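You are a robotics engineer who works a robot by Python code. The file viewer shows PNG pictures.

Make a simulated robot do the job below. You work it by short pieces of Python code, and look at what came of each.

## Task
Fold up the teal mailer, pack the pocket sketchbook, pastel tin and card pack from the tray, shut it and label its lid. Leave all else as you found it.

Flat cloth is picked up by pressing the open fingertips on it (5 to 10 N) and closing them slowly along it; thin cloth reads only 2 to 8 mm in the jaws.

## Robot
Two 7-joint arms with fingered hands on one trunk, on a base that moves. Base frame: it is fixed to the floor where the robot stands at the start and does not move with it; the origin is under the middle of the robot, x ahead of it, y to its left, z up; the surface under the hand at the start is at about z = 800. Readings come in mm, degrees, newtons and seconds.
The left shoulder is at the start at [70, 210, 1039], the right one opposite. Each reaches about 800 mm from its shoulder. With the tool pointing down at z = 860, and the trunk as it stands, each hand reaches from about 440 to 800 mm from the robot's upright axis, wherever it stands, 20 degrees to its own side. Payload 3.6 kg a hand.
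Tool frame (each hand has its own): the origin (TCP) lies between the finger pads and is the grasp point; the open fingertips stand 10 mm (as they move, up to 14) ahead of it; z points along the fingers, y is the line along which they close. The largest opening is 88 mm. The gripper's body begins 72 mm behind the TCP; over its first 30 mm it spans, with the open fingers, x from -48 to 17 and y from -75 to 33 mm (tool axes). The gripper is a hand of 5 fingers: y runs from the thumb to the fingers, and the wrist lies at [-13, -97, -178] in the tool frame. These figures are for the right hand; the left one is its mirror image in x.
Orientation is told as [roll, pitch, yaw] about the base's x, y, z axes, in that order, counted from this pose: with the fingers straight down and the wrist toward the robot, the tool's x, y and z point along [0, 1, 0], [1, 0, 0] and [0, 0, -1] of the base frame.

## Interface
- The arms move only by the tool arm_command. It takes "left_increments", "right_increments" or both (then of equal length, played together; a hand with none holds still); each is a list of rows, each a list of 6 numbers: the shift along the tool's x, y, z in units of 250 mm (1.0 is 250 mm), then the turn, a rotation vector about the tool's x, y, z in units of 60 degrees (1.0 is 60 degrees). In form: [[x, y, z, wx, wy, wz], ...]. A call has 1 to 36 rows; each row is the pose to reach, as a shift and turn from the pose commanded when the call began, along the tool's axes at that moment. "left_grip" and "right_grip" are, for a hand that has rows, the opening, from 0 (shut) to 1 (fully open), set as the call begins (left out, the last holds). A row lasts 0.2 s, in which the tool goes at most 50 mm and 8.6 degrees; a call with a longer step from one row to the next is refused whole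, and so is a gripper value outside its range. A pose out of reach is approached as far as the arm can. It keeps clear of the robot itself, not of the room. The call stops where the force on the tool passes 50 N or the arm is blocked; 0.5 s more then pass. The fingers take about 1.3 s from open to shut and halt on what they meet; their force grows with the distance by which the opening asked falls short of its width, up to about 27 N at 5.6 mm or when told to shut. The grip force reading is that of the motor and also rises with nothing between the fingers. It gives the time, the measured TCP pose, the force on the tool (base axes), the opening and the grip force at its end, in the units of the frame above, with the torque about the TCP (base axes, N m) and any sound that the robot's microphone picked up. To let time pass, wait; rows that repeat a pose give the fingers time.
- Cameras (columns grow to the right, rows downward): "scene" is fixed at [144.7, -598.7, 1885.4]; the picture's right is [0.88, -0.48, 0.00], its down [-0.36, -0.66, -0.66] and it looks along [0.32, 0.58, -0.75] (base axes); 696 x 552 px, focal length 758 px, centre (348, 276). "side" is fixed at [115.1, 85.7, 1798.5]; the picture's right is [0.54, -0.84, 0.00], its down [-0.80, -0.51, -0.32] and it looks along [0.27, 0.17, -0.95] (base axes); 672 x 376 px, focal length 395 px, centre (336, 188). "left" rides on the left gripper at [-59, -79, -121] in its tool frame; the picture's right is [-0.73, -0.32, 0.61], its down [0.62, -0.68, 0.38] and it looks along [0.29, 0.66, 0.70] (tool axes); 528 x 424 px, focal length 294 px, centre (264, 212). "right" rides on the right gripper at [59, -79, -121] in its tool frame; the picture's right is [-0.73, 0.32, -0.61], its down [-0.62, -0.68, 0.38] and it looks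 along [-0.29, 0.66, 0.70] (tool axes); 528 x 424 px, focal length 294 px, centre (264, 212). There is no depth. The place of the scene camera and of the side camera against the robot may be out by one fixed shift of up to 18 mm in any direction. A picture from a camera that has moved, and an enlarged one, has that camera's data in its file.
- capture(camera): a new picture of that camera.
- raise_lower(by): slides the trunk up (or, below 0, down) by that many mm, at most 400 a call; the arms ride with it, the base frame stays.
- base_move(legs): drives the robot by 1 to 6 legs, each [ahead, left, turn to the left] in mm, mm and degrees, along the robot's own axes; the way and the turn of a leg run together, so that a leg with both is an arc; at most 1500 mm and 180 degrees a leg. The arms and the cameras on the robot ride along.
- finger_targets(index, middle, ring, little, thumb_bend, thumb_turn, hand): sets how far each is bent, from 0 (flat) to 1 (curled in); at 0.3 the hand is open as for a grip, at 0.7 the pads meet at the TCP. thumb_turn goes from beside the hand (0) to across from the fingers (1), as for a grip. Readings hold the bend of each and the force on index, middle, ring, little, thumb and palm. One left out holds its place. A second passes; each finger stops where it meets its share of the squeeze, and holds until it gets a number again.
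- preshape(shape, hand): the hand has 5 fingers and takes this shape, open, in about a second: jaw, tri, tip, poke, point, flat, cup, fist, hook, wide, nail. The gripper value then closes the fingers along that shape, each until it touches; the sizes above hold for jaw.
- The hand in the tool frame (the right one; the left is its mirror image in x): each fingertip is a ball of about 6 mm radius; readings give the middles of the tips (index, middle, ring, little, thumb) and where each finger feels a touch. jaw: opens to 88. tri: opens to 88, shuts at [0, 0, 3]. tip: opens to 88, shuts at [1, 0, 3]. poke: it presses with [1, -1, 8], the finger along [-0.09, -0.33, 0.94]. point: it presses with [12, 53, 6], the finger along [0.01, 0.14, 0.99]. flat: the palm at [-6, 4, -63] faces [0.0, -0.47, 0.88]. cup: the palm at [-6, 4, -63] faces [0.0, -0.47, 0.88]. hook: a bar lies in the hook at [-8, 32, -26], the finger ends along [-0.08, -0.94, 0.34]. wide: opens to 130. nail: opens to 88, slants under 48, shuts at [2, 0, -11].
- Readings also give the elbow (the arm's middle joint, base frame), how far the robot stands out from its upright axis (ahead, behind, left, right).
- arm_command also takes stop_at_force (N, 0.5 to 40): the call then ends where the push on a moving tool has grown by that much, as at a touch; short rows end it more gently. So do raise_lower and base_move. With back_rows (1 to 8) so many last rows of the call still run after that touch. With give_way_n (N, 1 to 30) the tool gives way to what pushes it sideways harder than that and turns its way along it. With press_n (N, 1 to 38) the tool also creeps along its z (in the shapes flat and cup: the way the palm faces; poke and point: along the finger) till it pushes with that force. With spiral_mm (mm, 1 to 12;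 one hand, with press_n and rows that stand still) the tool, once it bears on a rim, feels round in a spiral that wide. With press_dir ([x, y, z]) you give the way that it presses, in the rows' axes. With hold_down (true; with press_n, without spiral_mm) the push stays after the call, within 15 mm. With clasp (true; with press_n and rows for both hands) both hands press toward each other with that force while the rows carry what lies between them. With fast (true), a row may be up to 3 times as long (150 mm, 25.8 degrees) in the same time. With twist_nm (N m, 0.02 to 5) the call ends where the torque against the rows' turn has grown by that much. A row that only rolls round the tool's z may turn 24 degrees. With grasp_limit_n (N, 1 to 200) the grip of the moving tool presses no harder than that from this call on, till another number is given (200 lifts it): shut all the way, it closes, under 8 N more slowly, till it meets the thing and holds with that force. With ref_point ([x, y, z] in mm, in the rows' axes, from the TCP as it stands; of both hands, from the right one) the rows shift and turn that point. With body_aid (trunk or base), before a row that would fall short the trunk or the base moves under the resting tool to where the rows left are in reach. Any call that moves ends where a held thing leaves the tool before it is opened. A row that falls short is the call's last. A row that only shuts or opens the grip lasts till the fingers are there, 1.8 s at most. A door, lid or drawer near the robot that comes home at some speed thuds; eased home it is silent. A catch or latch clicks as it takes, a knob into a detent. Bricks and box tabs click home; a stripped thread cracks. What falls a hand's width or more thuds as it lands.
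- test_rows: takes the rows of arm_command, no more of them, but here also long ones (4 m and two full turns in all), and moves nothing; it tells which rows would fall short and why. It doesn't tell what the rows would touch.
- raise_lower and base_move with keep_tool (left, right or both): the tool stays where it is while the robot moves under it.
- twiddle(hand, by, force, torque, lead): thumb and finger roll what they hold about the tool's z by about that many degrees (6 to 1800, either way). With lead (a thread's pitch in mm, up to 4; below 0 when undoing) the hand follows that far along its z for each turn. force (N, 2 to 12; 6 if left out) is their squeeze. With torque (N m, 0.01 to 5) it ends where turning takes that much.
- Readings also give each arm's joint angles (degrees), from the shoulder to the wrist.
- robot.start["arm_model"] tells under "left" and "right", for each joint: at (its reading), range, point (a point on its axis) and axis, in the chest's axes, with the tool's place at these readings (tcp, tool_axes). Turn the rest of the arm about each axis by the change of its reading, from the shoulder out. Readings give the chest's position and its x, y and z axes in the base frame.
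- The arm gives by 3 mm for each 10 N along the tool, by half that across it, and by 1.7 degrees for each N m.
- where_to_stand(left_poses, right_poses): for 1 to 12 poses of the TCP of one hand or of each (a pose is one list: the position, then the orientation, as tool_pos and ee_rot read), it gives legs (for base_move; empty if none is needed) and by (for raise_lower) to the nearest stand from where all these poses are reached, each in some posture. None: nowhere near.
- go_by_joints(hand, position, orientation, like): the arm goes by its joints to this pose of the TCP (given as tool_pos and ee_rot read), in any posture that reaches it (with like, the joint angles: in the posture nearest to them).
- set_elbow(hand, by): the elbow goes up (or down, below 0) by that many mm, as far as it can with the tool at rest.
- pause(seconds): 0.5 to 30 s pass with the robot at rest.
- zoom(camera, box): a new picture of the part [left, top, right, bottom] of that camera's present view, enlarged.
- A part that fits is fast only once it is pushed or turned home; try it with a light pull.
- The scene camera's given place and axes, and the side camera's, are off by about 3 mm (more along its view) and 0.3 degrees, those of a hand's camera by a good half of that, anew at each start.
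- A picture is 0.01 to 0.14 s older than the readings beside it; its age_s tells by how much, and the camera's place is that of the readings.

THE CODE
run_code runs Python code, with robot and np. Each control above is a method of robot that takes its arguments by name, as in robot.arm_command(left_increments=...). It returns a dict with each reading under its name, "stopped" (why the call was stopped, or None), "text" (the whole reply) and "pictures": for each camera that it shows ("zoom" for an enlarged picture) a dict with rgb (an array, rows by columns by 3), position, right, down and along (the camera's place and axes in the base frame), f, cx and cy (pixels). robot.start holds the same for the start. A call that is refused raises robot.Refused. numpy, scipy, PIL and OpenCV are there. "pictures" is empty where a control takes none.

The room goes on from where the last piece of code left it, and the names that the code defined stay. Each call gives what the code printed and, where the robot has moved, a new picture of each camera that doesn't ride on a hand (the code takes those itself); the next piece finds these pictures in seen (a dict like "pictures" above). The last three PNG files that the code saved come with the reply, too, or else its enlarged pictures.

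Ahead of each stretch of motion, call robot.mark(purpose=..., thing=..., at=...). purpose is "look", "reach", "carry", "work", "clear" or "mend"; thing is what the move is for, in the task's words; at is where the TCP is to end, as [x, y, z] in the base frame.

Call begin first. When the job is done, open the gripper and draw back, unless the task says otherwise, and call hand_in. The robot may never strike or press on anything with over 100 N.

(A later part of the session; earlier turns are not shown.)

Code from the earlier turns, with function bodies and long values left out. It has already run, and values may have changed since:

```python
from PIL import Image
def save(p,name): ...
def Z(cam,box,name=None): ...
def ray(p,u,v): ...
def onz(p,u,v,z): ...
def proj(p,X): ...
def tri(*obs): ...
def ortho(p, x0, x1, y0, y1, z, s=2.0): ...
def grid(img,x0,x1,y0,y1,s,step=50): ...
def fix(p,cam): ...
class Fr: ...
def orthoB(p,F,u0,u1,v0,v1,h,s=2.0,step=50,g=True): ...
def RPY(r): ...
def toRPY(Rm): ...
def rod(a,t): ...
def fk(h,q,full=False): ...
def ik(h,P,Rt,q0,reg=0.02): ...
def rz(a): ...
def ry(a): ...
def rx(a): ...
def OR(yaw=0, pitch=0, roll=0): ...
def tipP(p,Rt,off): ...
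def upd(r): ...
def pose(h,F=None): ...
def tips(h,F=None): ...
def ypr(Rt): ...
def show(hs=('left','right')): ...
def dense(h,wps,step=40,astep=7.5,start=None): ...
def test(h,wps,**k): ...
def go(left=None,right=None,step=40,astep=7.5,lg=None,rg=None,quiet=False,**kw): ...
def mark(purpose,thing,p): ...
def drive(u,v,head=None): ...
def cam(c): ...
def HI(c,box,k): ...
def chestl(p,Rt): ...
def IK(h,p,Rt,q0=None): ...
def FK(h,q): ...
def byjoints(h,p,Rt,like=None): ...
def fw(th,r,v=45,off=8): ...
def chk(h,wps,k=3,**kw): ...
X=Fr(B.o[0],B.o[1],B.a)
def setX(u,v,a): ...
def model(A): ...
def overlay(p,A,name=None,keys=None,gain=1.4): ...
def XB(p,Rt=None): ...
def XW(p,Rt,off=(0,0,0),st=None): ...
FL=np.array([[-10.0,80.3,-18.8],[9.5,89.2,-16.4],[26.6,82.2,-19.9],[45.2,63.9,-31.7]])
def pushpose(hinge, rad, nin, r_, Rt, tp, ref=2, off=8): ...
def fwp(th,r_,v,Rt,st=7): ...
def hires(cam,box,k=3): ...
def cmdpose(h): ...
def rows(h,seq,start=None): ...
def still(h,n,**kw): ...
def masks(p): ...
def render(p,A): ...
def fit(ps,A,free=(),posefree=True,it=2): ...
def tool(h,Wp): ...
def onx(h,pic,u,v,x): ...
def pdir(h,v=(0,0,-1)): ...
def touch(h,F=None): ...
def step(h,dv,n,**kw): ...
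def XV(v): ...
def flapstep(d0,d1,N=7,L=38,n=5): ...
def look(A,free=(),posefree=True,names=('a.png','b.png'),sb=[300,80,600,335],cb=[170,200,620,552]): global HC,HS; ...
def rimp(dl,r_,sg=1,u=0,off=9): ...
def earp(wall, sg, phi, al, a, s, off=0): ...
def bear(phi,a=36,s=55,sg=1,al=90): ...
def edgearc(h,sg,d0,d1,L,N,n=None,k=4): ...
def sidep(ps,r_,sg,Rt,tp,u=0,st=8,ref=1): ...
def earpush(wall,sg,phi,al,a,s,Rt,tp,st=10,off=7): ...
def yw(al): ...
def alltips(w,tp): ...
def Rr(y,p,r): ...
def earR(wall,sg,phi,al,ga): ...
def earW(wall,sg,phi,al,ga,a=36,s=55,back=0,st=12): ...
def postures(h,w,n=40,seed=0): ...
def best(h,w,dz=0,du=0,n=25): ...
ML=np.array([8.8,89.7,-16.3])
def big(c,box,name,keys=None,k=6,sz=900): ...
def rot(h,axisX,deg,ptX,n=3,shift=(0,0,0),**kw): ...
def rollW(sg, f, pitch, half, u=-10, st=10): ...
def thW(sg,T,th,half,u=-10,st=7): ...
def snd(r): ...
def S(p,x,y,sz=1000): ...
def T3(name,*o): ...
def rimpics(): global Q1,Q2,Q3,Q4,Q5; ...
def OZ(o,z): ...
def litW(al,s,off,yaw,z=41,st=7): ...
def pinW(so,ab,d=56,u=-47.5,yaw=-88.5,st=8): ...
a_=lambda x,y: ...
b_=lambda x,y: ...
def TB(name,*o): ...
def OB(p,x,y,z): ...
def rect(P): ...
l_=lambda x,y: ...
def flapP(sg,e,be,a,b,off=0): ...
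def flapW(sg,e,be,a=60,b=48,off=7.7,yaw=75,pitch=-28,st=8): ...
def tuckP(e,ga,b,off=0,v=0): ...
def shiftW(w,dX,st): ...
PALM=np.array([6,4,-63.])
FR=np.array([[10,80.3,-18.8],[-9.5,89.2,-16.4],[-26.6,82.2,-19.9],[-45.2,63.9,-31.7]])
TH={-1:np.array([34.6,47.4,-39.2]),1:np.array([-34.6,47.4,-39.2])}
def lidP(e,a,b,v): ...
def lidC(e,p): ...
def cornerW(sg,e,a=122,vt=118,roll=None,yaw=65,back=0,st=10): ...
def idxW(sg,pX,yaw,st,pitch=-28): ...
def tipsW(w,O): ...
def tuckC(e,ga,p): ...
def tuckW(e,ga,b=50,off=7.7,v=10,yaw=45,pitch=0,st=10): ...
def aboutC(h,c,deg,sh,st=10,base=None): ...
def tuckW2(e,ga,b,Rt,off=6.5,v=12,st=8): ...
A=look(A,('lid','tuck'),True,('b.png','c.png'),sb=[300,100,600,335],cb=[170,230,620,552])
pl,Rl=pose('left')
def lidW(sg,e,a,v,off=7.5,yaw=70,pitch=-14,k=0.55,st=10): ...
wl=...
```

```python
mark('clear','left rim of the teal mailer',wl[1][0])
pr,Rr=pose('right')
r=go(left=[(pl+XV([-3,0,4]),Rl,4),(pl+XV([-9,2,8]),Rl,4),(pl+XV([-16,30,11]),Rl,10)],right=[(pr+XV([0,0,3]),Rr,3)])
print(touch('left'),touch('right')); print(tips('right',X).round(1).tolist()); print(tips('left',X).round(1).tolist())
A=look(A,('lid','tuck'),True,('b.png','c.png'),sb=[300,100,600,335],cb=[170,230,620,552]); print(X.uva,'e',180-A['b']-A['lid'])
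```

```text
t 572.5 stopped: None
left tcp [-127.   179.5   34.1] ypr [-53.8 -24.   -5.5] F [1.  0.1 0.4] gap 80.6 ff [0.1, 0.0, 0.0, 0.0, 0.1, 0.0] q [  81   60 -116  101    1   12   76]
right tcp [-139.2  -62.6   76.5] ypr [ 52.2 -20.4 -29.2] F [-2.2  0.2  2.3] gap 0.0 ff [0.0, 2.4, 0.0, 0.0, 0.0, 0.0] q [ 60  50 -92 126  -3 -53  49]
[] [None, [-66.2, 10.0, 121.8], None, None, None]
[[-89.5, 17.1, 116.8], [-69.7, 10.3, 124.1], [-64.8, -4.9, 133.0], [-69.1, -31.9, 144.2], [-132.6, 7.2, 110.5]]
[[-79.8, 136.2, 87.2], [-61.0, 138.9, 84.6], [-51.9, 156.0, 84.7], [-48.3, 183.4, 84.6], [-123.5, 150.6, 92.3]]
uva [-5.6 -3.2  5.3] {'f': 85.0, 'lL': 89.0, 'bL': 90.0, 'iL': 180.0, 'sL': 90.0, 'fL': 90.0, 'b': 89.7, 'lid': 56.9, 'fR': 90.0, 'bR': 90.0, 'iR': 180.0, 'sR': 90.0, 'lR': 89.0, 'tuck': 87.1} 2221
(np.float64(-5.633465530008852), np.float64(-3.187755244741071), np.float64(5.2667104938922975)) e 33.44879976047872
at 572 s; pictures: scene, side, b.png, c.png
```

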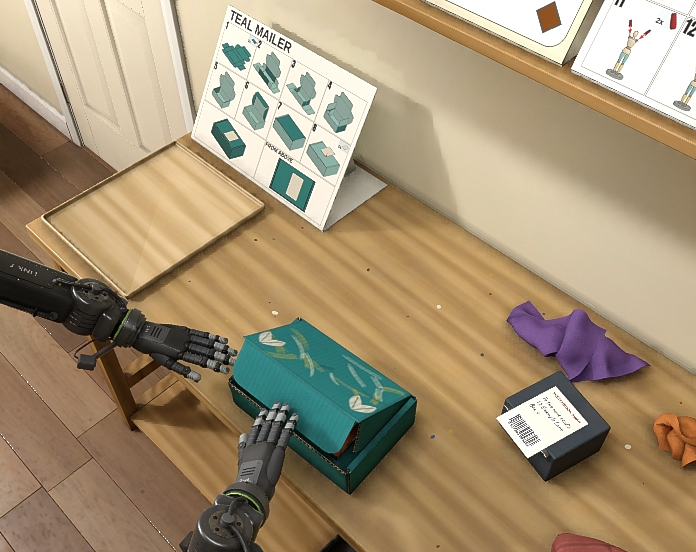

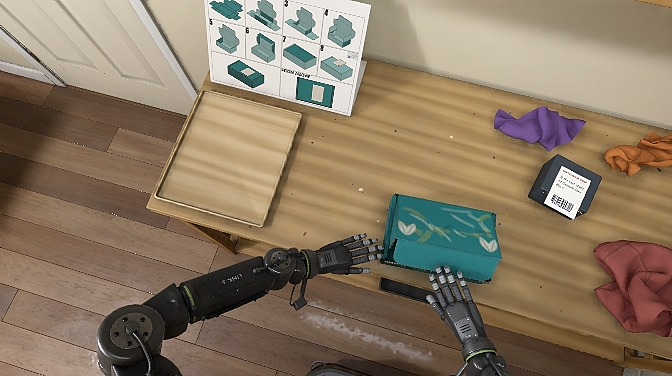

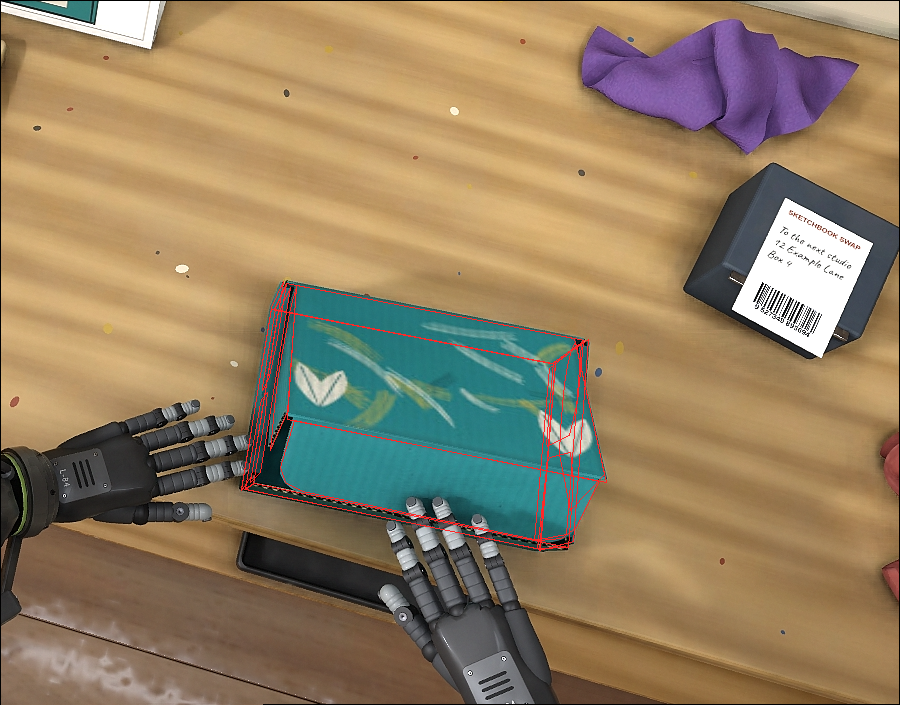

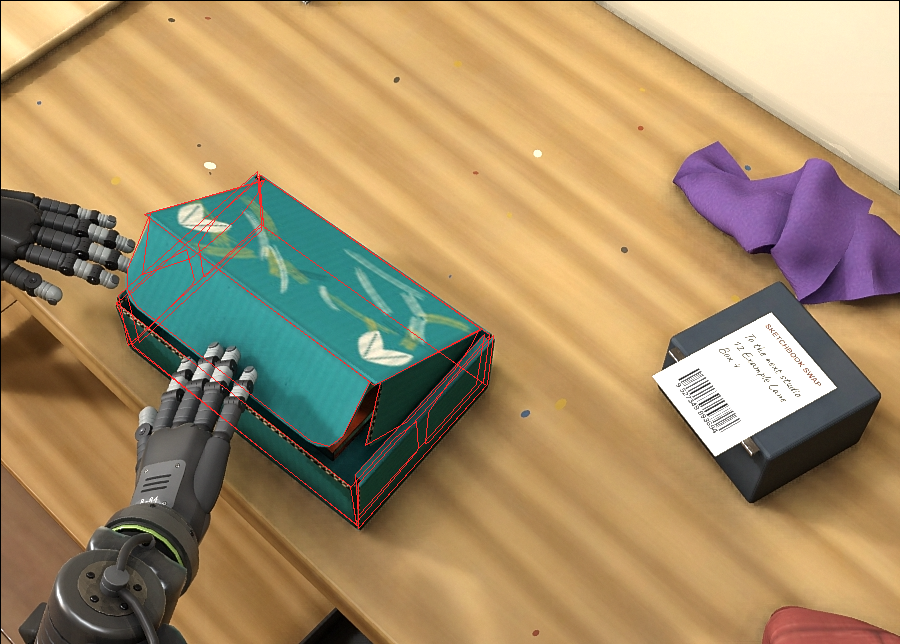

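```python
e0=180-A['b']-A['lid']
print([tuckC(e0,A['tuck'],t).round().tolist() for t in tips('right',X)]); print(tips('right',X).round(1).tolist()); print(tips('left',X).round(1).tolist())
wl=[XW(np.array([-35,146,135.]),ry(8)@OR(-64,-20),ML,st=30), lidW(1,e0,92,125,off=20,yaw=73,st=30), lidW(1,e0,85,60,off=17,yaw=73,st=25), lidW(1,e0,84,48,off=8,yaw=73,st=8)]
chk('left',wl,k=2)
mark('reach','lid of the teal mailer',wl[-1][0])
r=go(left=wl); show(('right',))
print(touch('left'),touch('right')); print([lidC(e0,t).round(1).tolist() for t in tips('left',X)])
A=look(A,('lid','tuck'),True,('b.png','c.png'),sb=[300,100,600,335],cb=[170,230,620,552]); print(X.uva,'e',180-A['b']-A['lid'])
```

```text
[[68.0, 15.0, 18.0], [51.0, 4.0, 8.0], [42.0, 8.0, -7.0], [38.0, 21.0, -33.0], [99.0, 47.0, 15.0]]
[[-103.7, 18.1, 116.8], [-85.1, 8.3, 124.1], [-82.6, -7.5, 133.0], [-91.1, -33.4, 144.2], [-147.7, 15.0, 110.5]]
[[-75.5, 134.3, 87.2], [-56.5, 134.0, 84.6], [-44.9, 149.5, 84.7], [-37.0, 175.9, 84.6], [-116.5, 155.3, 92.3]]
[-121.  187.   55.] [  90.   59. -124.  100.   -5.   15.   86.] 0.0
[-108.  201.   95.] [ 103.   56. -131.   98.  -17.   22.  106.] 0.0
[-70. 197. 114.] [  99.   46. -124.   78.  -20.   44.  113.] 0.0
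[-48. 173. 121.] [  95.   37. -119.   65.  -22.   54.  117.] 0.0
[-41. 130. 116.] [  93.   33. -116.   64.  -24.   51.  121.] 0.0
[-44. 118. 108.] [  92.   32. -114.   65.  -27.   50.  123.] 0.0
t 576.3 stopped: None
left tcp [-44.4 118.4 106.9] ypr [-64.2  -8.1 -17.6] F [-0.6 -0.4 -0.3] gap 80.6 ff [0.0, 0.0, 0.0, 0.0, 0.0, 0.0] q [  98   30 -126   67  -14   46  116]
t 576.3 stopped: None
right tcp [-139.4  -62.9   76.4] ypr [ 52.2 -20.5 -29. ] F [-0.7  0.2  1.3] gap 0.0 ff [0.1, 2.2, 0.1, 0.0, 0.0, 0.0] q [ 60  50 -92 127  -3 -53  49]
[] [None, [-83.6, 10.0, 123.3], None, None, None]
[[102.8, -9.8, 52.2], [84.1, -12.0, 48.5], [70.1, -17.9, 61.6], [59.5, -27.0, 84.7], [139.9, -9.5, 79.9]]
uva [-1.9 -1.6  4.9] {'f': 85.0, 'lL': 89.0, 'bL': 90.0, 'iL': 180.0, 'sL': 90.0, 'fL': 90.0, 'b': 89.7, 'lid': 57.2, 'fR': 90.0, 'bR': 90.0, 'iR': 180.0, 'sR': 90.0, 'lR': 89.0, 'tuck': 84.3} 2073
(np.float64(-1.947944915386258), np.float64(-1.5562269088378797), np.float64(4.866598353458586)) e 33.10869279035127
at 576 s; pictures: scene, side, b.png, c.png
```

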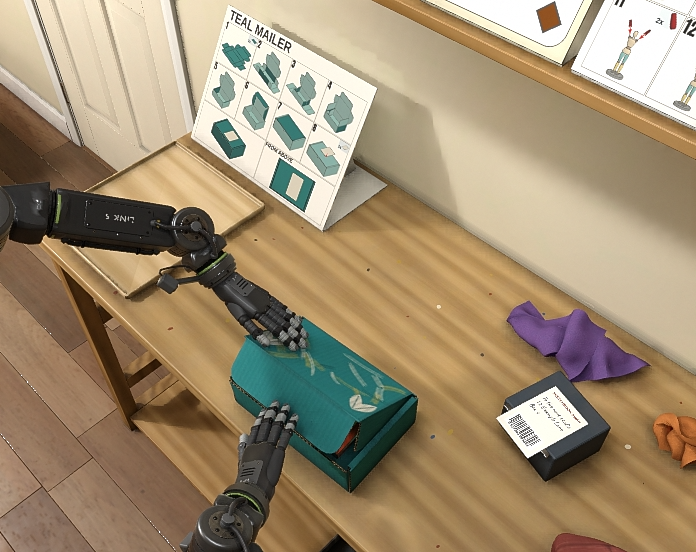

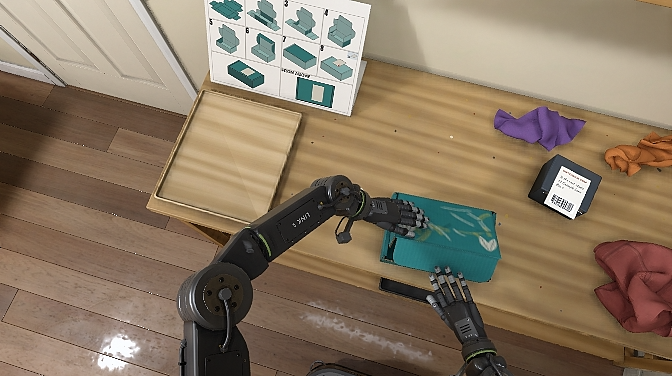

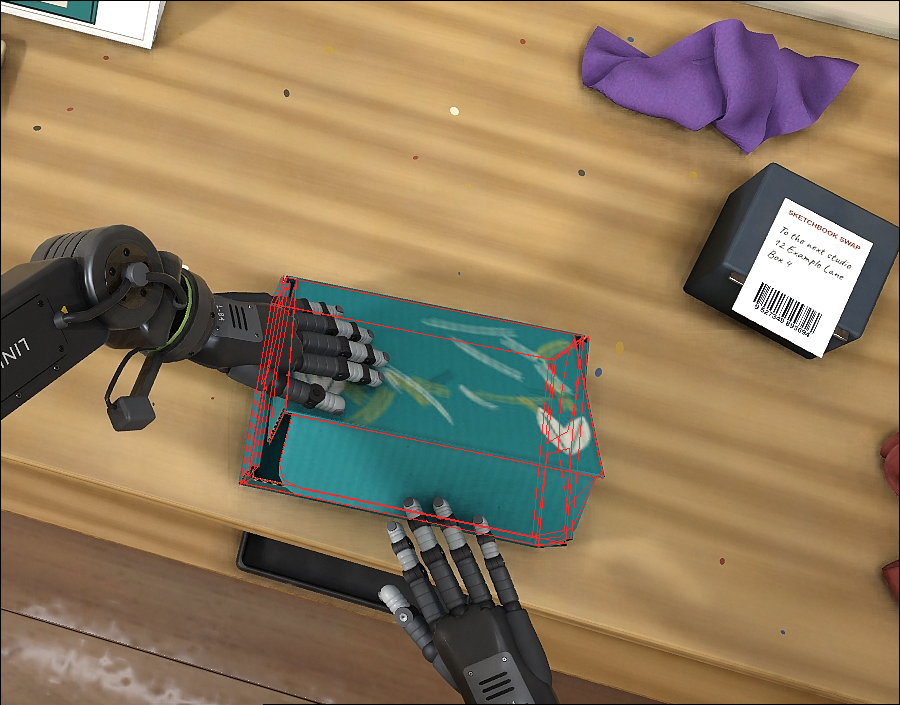

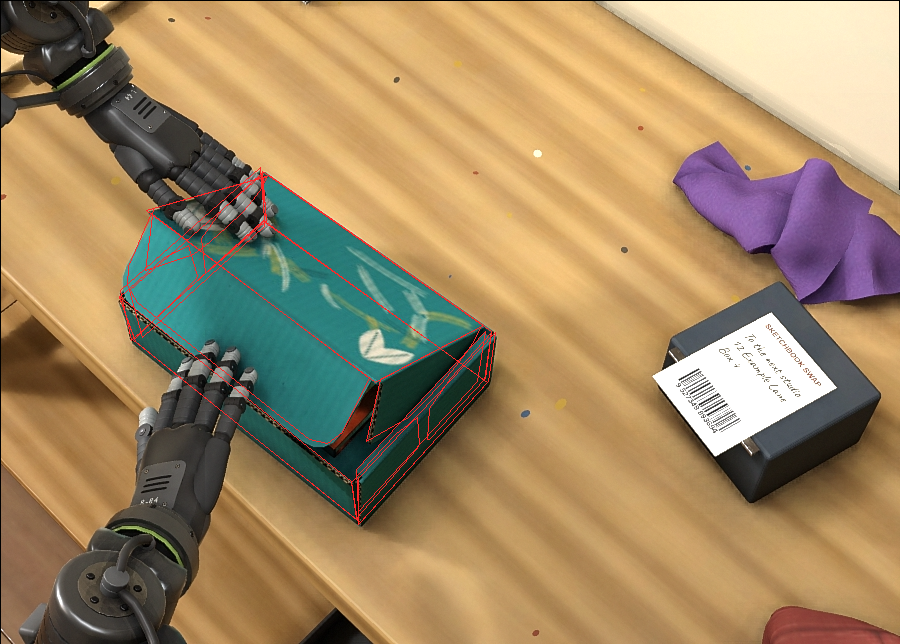

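```python
RT=pose('right',X)[1]
es=np.array([32.5,31.5,30.5,29.5,28.3,27,25.5]); gs=np.array([86,89,92,95,98,100,101]); bs=np.array([48,48,47,46,45,44,43])
WR=[tuckW2(e,g,b,ry(i*1.0)@RT,off=5,v=8,st=40) for i,(e,g,b) in enumerate(zip(es,gs,bs))]
WL=[lidW(1,e-1.2,85+0.5*i,48,off=7.5,yaw=73,st=40) for i,e in enumerate(es)]
for w,e,g in zip(WR,es,gs): T=tipsW(w,FR); print(e,g,T[:2].round().tolist(),[tuckC(e,g,x).round().tolist() for x in T[1:3]],tuckP(e,g,67).round())
mark('work','lid and tuck flap of the teal mailer',WL[-1][0])
r=go(left=WL,right=WR)
print(touch('left'),touch('right'))
A.update(lid=64,tuck=99)
A=look(A,('lid','tuck'),True,('b.png','c.png'),sb=[300,100,600,335],cb=[170,230,620,552]); print(X.uva,'e',180-A['b']-A['lid']); save(cam('left'),'a.png')
print(tips('right',X).round(1).tolist())
```

```text
32.5 86 [[-104.0, 16.0, 113.0], [-86.0, 8.0, 123.0]] [[49.0, 5.0, 8.0], [41.0, 8.0, -9.0]] [-93.   0. 106.]
31.5 89 [[-103.0, 16.0, 108.0], [-86.0, 8.0, 118.0]] [[50.0, 5.0, 8.0], [42.0, 7.0, -9.0]] [-90.   0. 101.]
30.5 92 [[-102.0, 16.0, 104.0], [-84.0, 8.0, 114.0]] [[50.0, 5.0, 8.0], [42.0, 6.0, -9.0]] [-88.   0.  97.]
29.5 95 [[-100.0, 16.0, 101.0], [-82.0, 8.0, 110.0]] [[50.0, 5.0, 8.0], [41.0, 6.0, -9.0]] [-85.   0.  92.]
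28.3 98 [[-99.0, 16.0, 97.0], [-81.0, 8.0, 106.0]] [[50.0, 5.0, 8.0], [41.0, 5.0, -9.0]] [-82.   0.  87.]
27.0 100 [[-98.0, 16.0, 93.0], [-80.0, 8.0, 102.0]] [[49.0, 6.0, 8.0], [40.0, 5.0, -9.0]] [-80.   0.  83.]
25.5 101 [[-99.0, 16.0, 90.0], [-81.0, 8.0, 98.0]] [[48.0, 6.0, 8.0], [40.0, 5.0, -9.0]] [-79.   0.  79.]
t 578.4 stopped: None
left tcp [-49.6 119.8  94.8] ypr [-65.5  -9.6 -13.2] F [ 0.8 -0.1  0.1] gap 80.6 ff [0.6, 0.0, 0.0, 0.0, 0.0, 0.0] q [  97   33 -126   72  -16   40  112]
right tcp [-137.6  -62.5   55.9] ypr [ 51.  -16.5 -24.5] F [-2.8  0.3  1.3] gap 0.0 ff [0.0, 2.3, 0.6, 0.1, 0.0, 0.0] q [ 61  48 -92 123   5 -51  47]
[[-19.0, 51.6, 126.0], None, None, None, None] [None, [-77.5, 8.2, 99.1], [-74.7, -10.0, 105.4], None, None]
uva [-0.2 -1.7  4.9] {'f': 85.0, 'lL': 89.0, 'bL': 90.0, 'iL': 180.0, 'sL': 90.0, 'fL': 90.0, 'b': 89.7, 'lid': 64.6, 'fR': 90.0, 'bR': 90.0, 'iR': 180.0, 'sR': 90.0, 'lR': 89.0, 'tuck': 102.3} 2365
(np.float64(-0.2254674836153951), np.float64(-1.7201784678727505), np.float64(4.900564800729475)) e 25.760640761577505
[[-104.0, 16.4, 92.7], [-85.7, 7.6, 98.5], [-81.1, -9.0, 106.5], [-88.1, -35.1, 118.4], [-148.4, 12.8, 91.0]]
at 578 s; pictures: scene, side, b.png, c.png, a.png
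```

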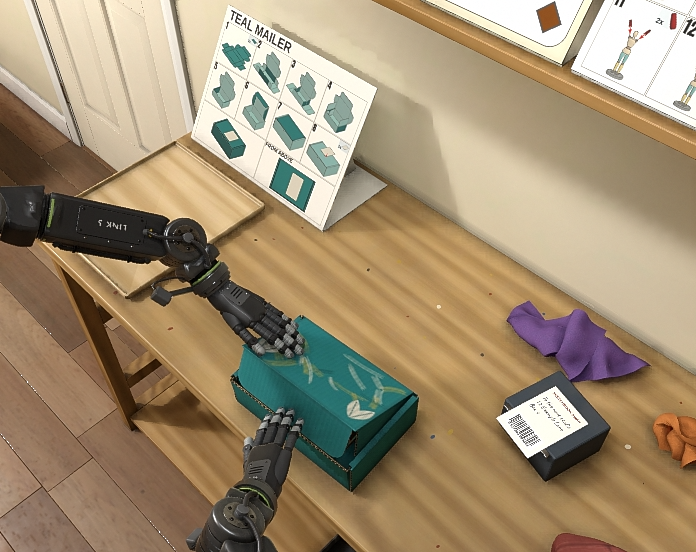

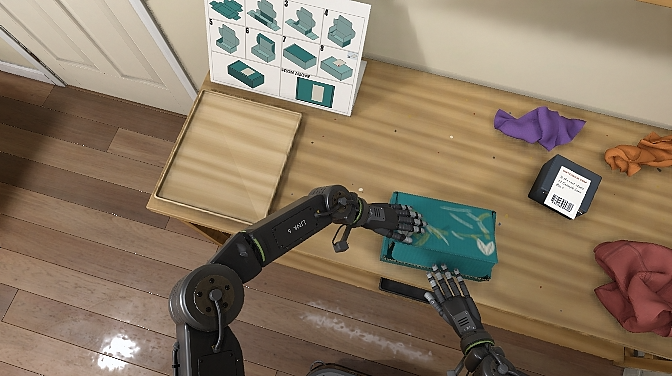

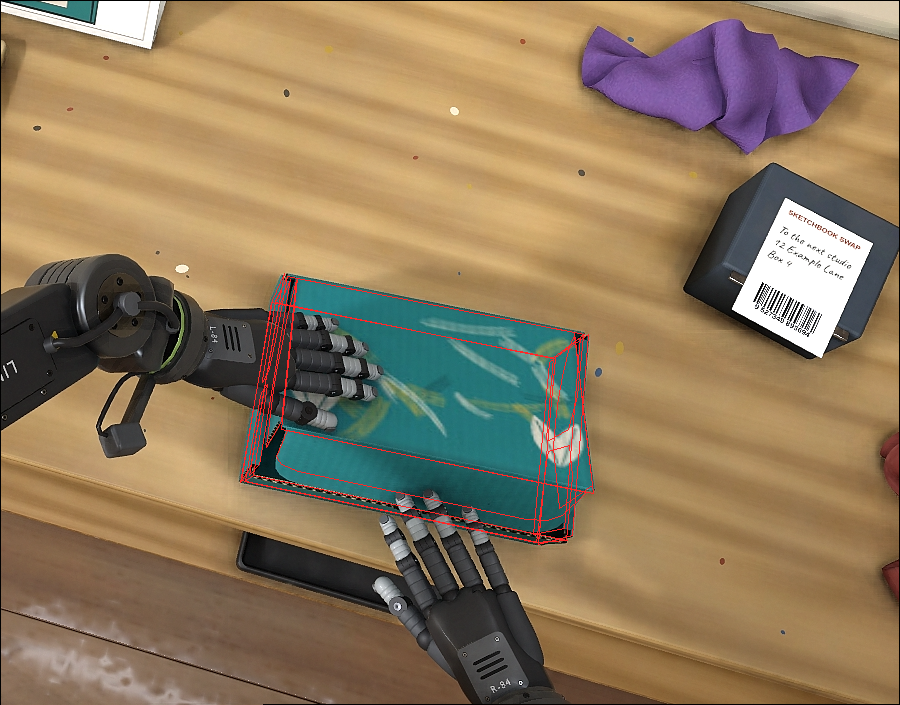

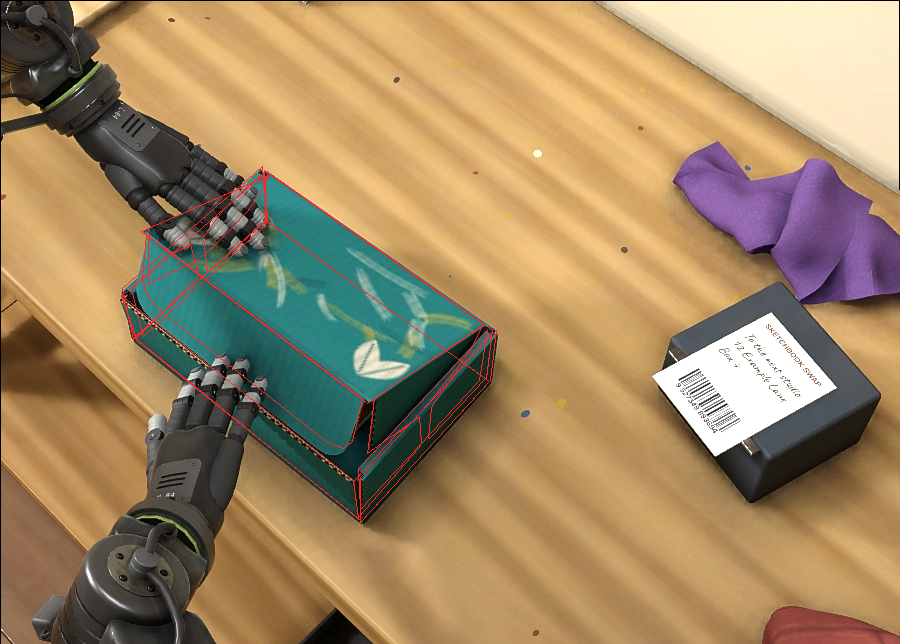

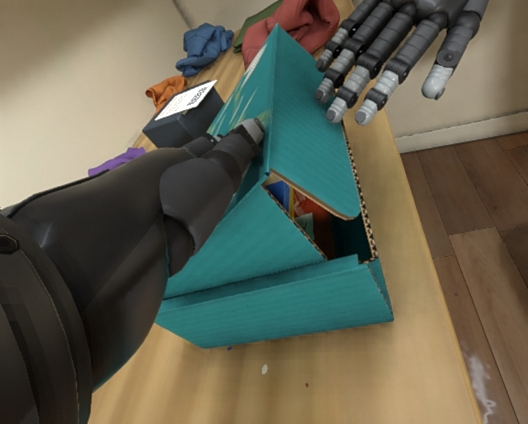

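```python
pL=big('left',[250,100,420,290],'a.png',k=5); pS=big('scene',[300,400,400,500],'b.png',k=6); pD=big('side',[375,225,505,295],'c.png',k=6)
print(X.l(pL['position']).round())
```

```text
[-101.  208.  209.]
at 578 s; pictures: a.png, b.png, c.png
```

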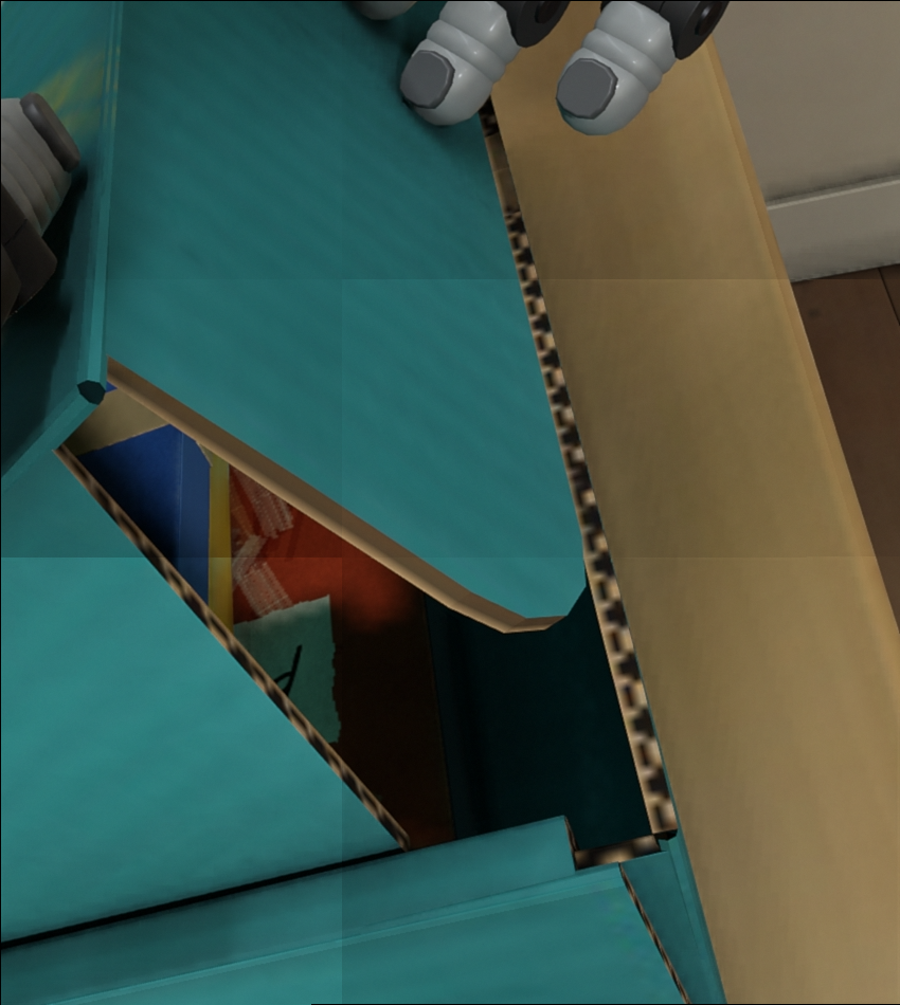

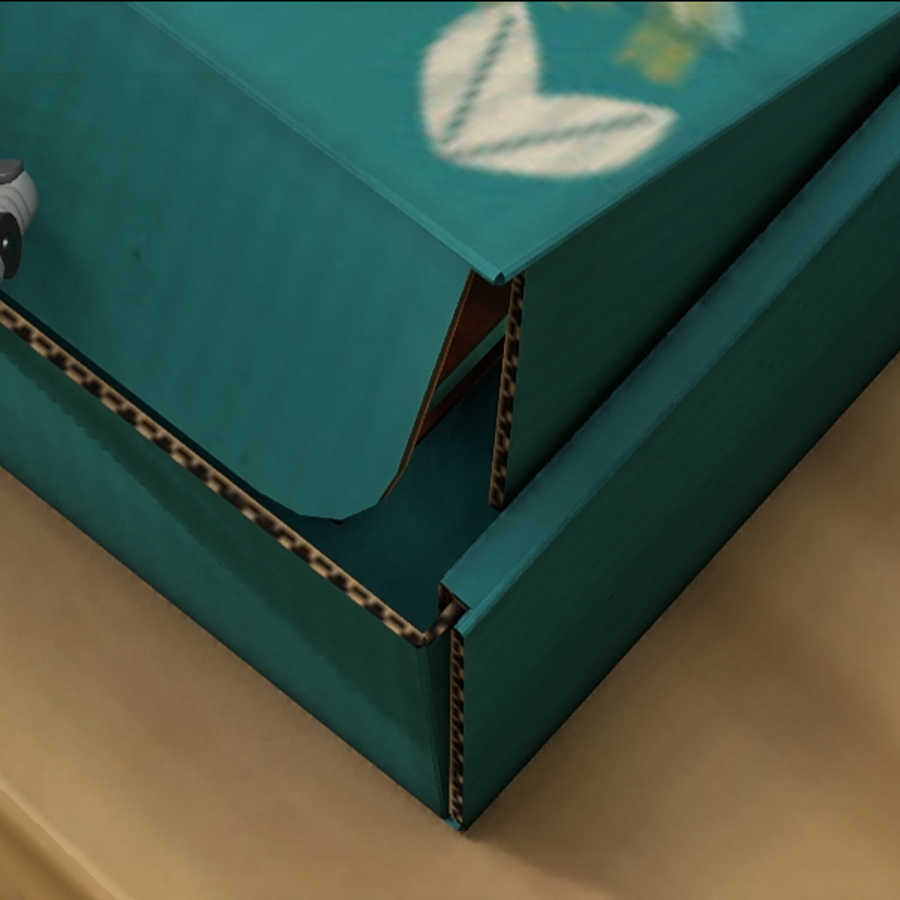

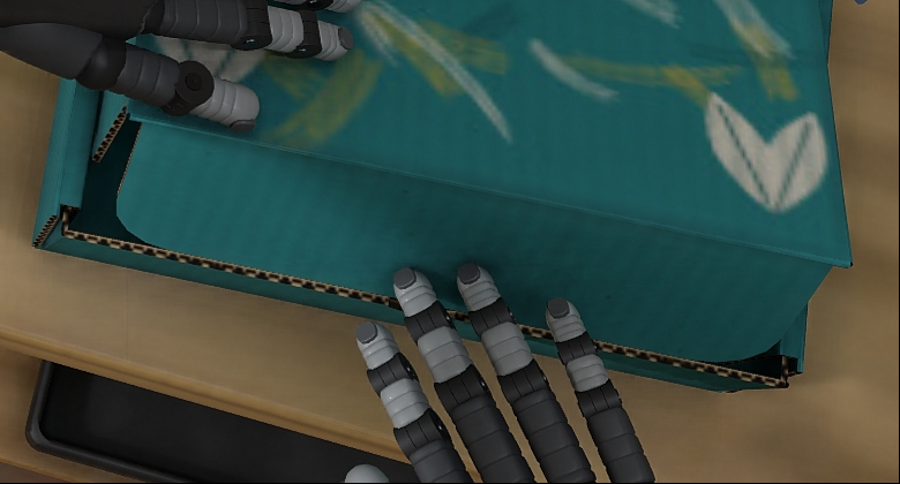

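```python
RT=pose('right',X)[1]
es=np.array([25.7,25.5,25.2,24.2,23,21.7,20.4]); gs=np.array([102,105,107,107,106,105,104]); bs=np.array([43,43,43,42,40.5,39,37])
WR=[tuckW2(e,g,b,ry(i*0.7)@RT,off=5,v=8,st=40) for i,(e,g,b) in enumerate(zip(es,gs,bs))]
WL=[lidW(1,e-1.8,88+0.5*i,48,off=7.5,yaw=73,st=40) for i,e in enumerate(es)]
for w,e,g in zip(WR,es,gs): T=tipsW(w,FR); print(e,g,T[:2].round().tolist(),[tuckC(e,g,x).round().tolist() for x in T[1:3]],tuckP(e,g,67).round())
r=go(left=WL,right=WR,stop_at_force=5)
print(touch('left'),touch('right'))
A.update(lid=69,tuck=99)
A=look(A,('lid',),True,('b.png','c.png'),sb=[300,100,600,335],cb=[170,230,620,552]); print(X.uva,'e',180-A['b']-A['lid']); pL=big('left',[250,100,420,290],'a.png',k=5,sz=700)
print(tips('right',X).round(1).tolist())
```

```text
25.7 102 [[-98.0, 16.0, 90.0], [-80.0, 8.0, 98.0]] [[49.0, 7.0, 8.0], [40.0, 5.0, -9.0]] [-78.   0.  79.]
25.5 105 [[-97.0, 16.0, 89.0], [-78.0, 8.0, 97.0]] [[49.0, 7.0, 8.0], [41.0, 5.0, -9.0]] [-74.   0.  77.]
25.2 107 [[-96.0, 16.0, 87.0], [-77.0, 8.0, 95.0]] [[49.0, 8.0, 8.0], [41.0, 5.0, -9.0]] [-72.   0.  76.]
24.2 107 [[-96.0, 16.0, 86.0], [-78.0, 8.0, 93.0]] [[48.0, 8.0, 8.0], [40.0, 5.0, -9.0]] [-72.   0.  74.]
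23.0 106 [[-97.0, 16.0, 84.0], [-79.0, 8.0, 91.0]] [[47.0, 8.0, 8.0], [39.0, 5.0, -9.0]] [-73.   0.  71.]
21.7 105 [[-98.0, 16.0, 82.0], [-80.0, 8.0, 89.0]] [[46.0, 8.0, 8.0], [38.0, 5.0, -9.0]] [-74.   0.  67.]
20.4 104 [[-99.0, 16.0, 81.0], [-81.0, 8.0, 88.0]] [[44.0, 8.0, 8.0], [36.0, 5.0, -9.0]] [-75.   0.  64.]
t 580.4 stopped: stopped in row 7 (left hand): the force on the tool changed by as much as was asked; the commanded pose now lies on the row's line, as far along as the tool got
left tcp [-50.  117.5  89.8] ypr [-65.7 -10.9 -11. ] F [ 2.2 -0.6  2.3] gap 80.6 ff [1.7, 0.2, 0.1, 0.1, 0.6, 0.0] q [  97   34 -125   74  -16   37  111]
right tcp [-132.3  -60.5   51.4] ypr [ 50.3 -14.3 -22.3] F [-1.6 -0.1  2.4] gap 0.0 ff [0.1, 0.4, 2.9, 0.1, 0.1, 0.0] q [ 63  47 -92 121  10 -50  45]
[[-21.2, 50.1, 124.9], None, None, None, [-52.9, 78.7, 136.8]] [None, None, [-66.8, -5.5, 103.6], None, None]
uva [ 6.5 -0.7  5.6] {'f': 85.0, 'lL': 89.0, 'bL': 90.0, 'iL': 180.0, 'sL': 90.0, 'fL': 90.0, 'b': 89.7, 'lid': 67.0, 'fR': 90.0, 'bR': 90.0, 'iR': 180.0, 'sR': 90.0, 'lR': 89.0, 'tuck': 99.0} 1923
(np.float64(6.520656237753156), np.float64(-0.6540394231920644), np.float64(5.568608656719369)) e 23.331409412187227
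[[-103.1, 18.7, 86.0], [-84.7, 9.6, 90.9], [-80.4, -6.8, 101.3], [-86.6, -33.0, 110.9], [-147.6, 15.7, 86.7]]
at 580 s; pictures: scene, side, b.png, c.png, a.png
```

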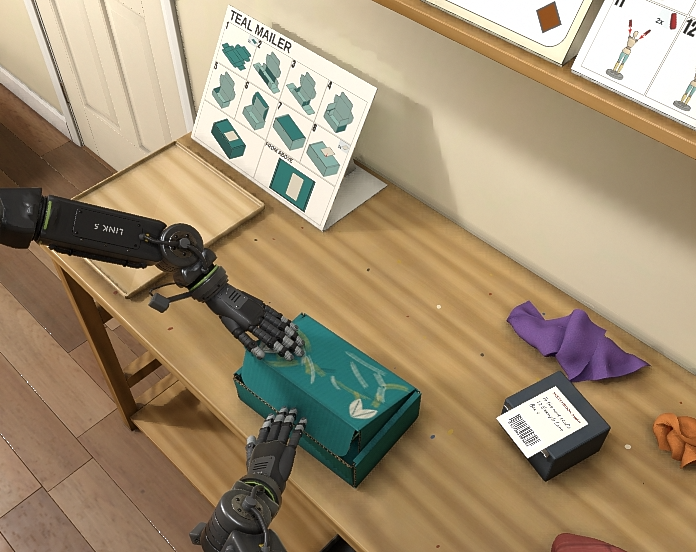

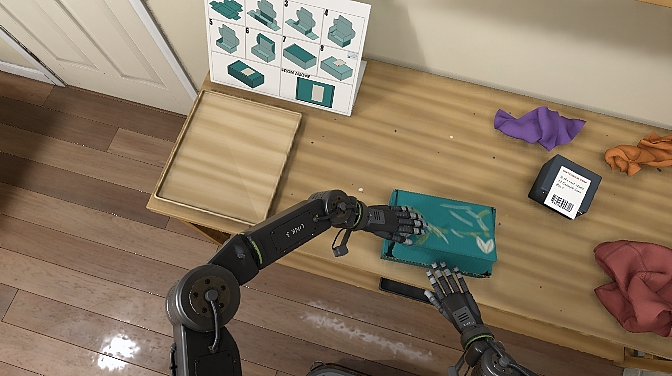

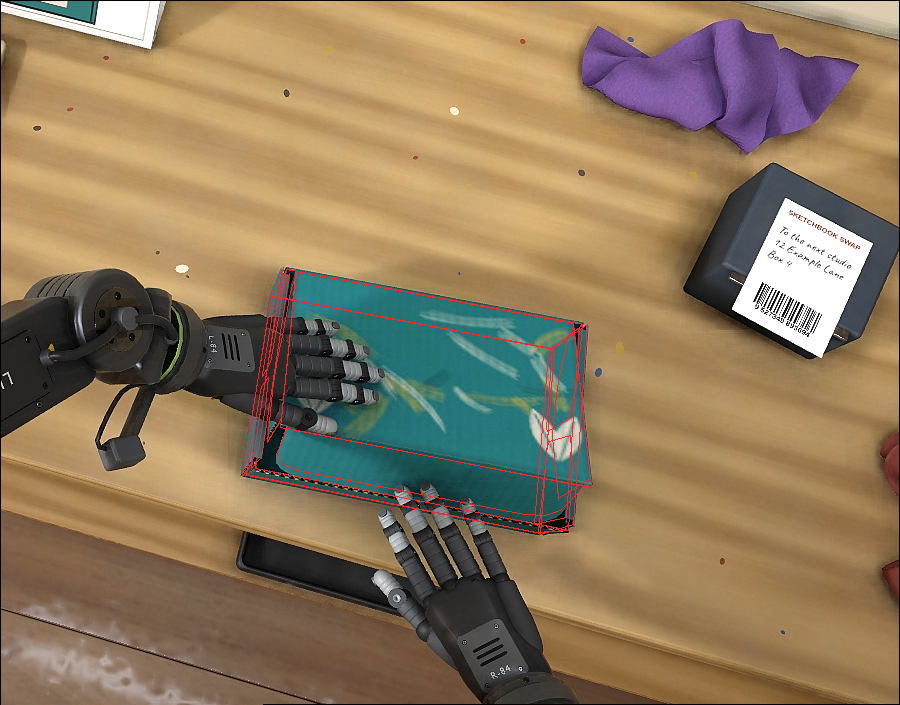

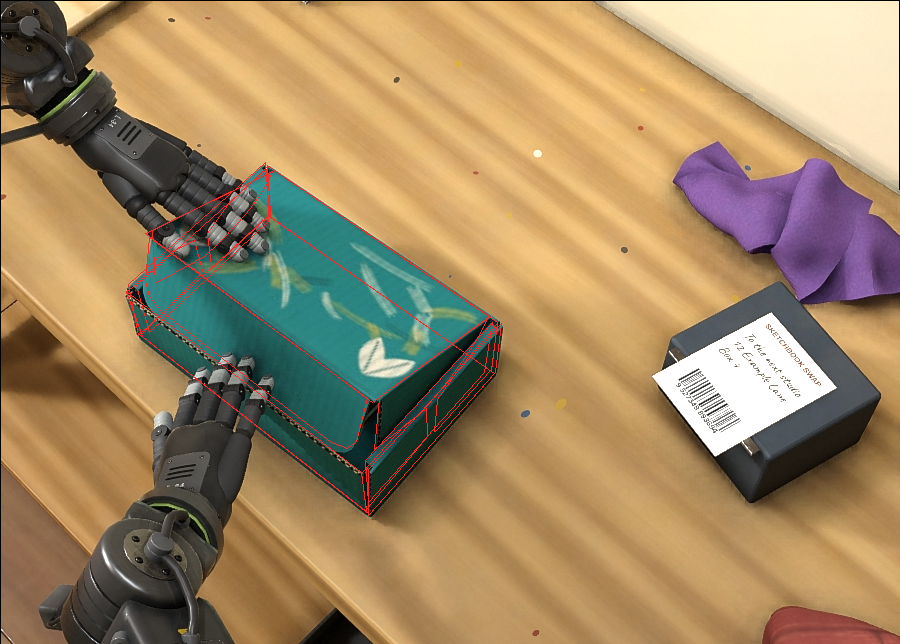

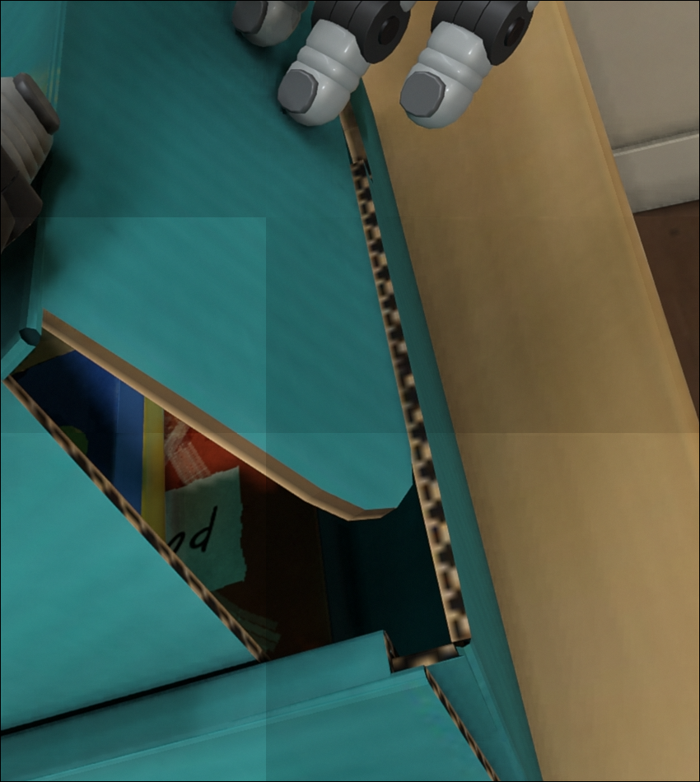

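```python
pS=big('scene',[310,420,390,500],'b.png',k=6); pD=big('side',[375,225,505,295],'c.png',k=6); pR=cam('right'); save(pR,'a.png')
im=Image.open('a.png'); im.resize((1056,848),Image.BICUBIC).save('a.png')
```

```text
at 580 s; pictures: b.png, c.png, a.png
```

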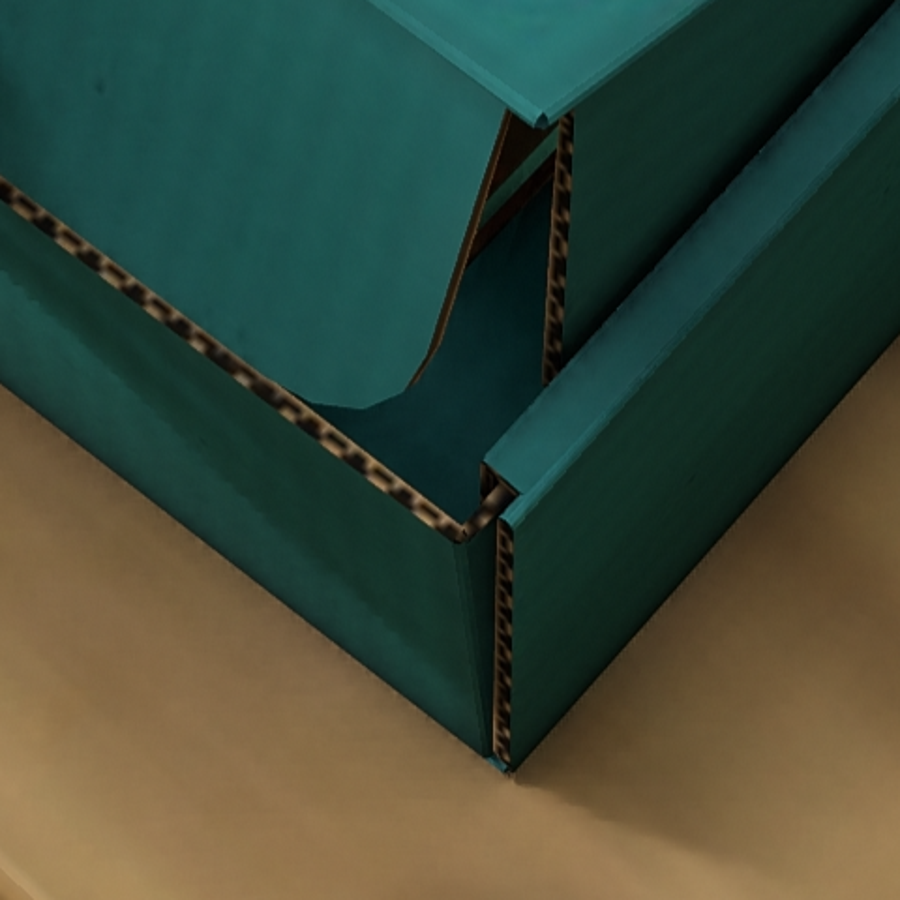

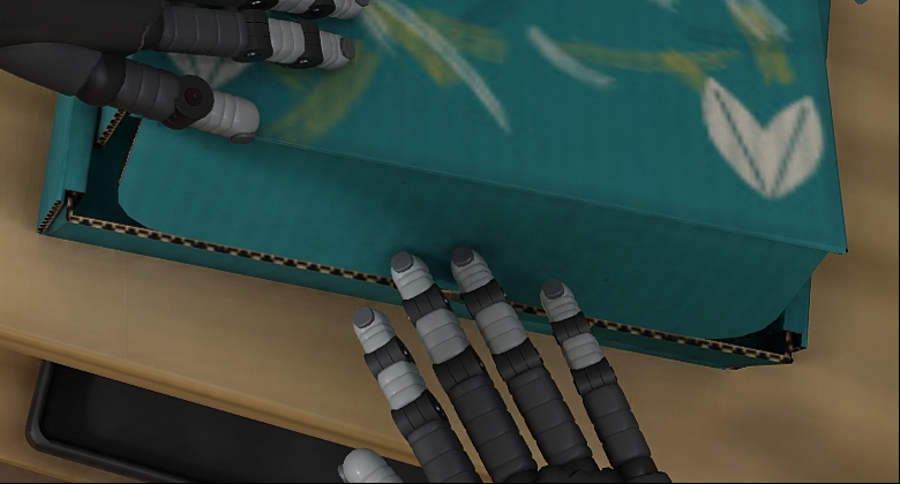

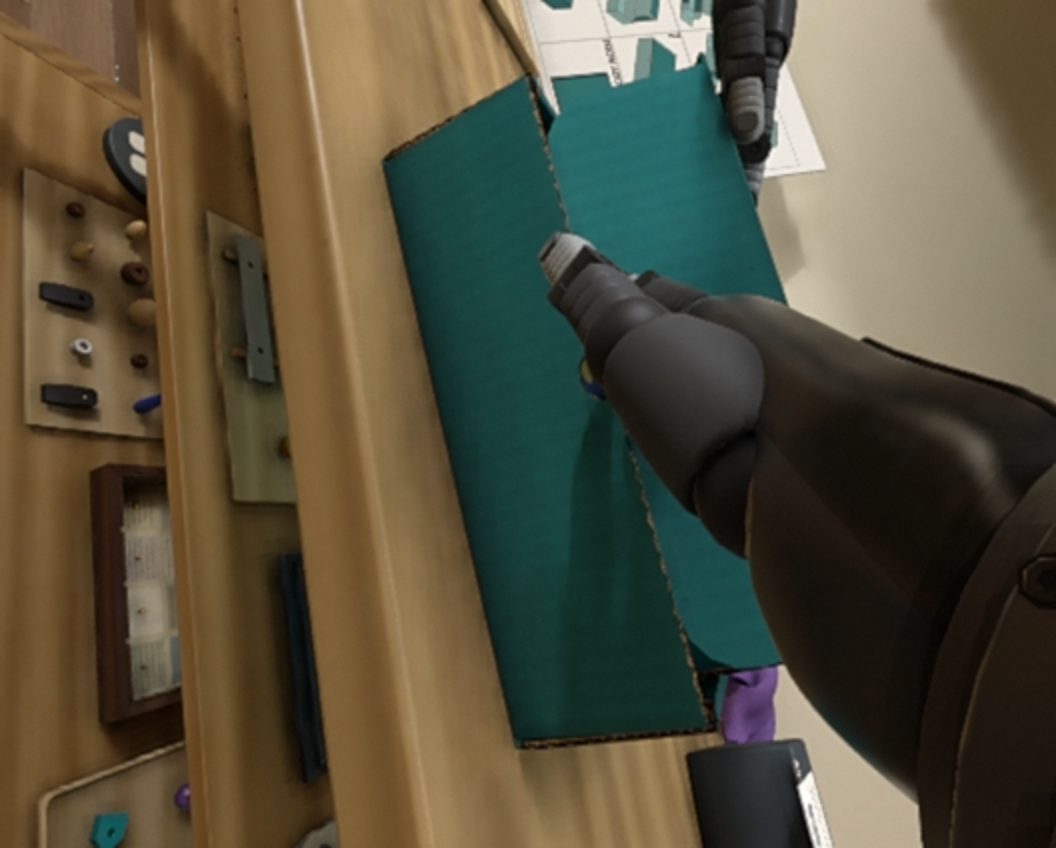

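```python
pl,Rl=pose('left'); pr,Rr=pose('right')
WR=[(pr+XV([d,0,z]),Rr,40) for d,z in ((2,0),(4,0),(6,0),(6.5,-1))]
WL=[(pl+XV([-0.3*i,0,-z]),Rl,40) for i,z in enumerate((0.7,1.4,2.2,3.5))]
r=go(left=WL,right=WR)
print(touch('left'),touch('right'))
A=look(A,('lid',),True,None,sb=[300,100,600,335],cb=[170,230,620,552]); print(X.uva,'e',180-A['b']-A['lid']); pL=big('left',[250,100,420,290],'a.png',k=5,sz=700); pS=big('scene',[310,420,390,500],'b.png',k=6,sz=700)
print(tips('right',X).round(1).tolist())
```

```text
t 581.9 stopped: None
left tcp [-52.3 118.1  90.3] ypr [-66.  -11.1 -10.7] F [2.  2.  4.6] gap 0.3 ff [3.6, 0.9, 0.1, 0.0, 0.1, 0.0] q [  97   34 -125   74  -16   37  110]
right tcp [-127.6  -59.7   50.7] ypr [ 50.6 -14.1 -22. ] F [-4.7 -0.1  3.1] gap 0.0 ff [0.0, 0.5, 5.3, 0.0, 0.0, 0.1] q [ 64  47 -92 119  12 -49  44]
[[-28.6, 50.4, 127.5], [-10.0, 46.3, 118.5], None, None, None] [None, [-75.7, 9.9, 87.1], [-69.4, -6.1, 99.4], None, None]
uva [12.7  0.6  8. ] {'f': 85.0, 'lL': 89.0, 'bL': 90.0, 'iL': 180.0, 'sL': 90.0, 'fL': 90.0, 'b': 89.7, 'lid': 67.0, 'fR': 90.0, 'bR': 90.0, 'iR': 180.0, 'sR': 90.0, 'lR': 89.0, 'tuck': 99.0} 1971
(np.float64(12.744248492427158), np.float64(0.5531793563904959), np.float64(7.9676644836156605)) e 23.397831187371636
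[[-104.0, 23.0, 85.1], [-85.8, 11.9, 89.0], [-82.7, -4.5, 98.3], [-89.2, -29.3, 109.9], [-148.6, 21.6, 86.1]]
at 582 s; pictures: scene, side, a.png, b.png
```

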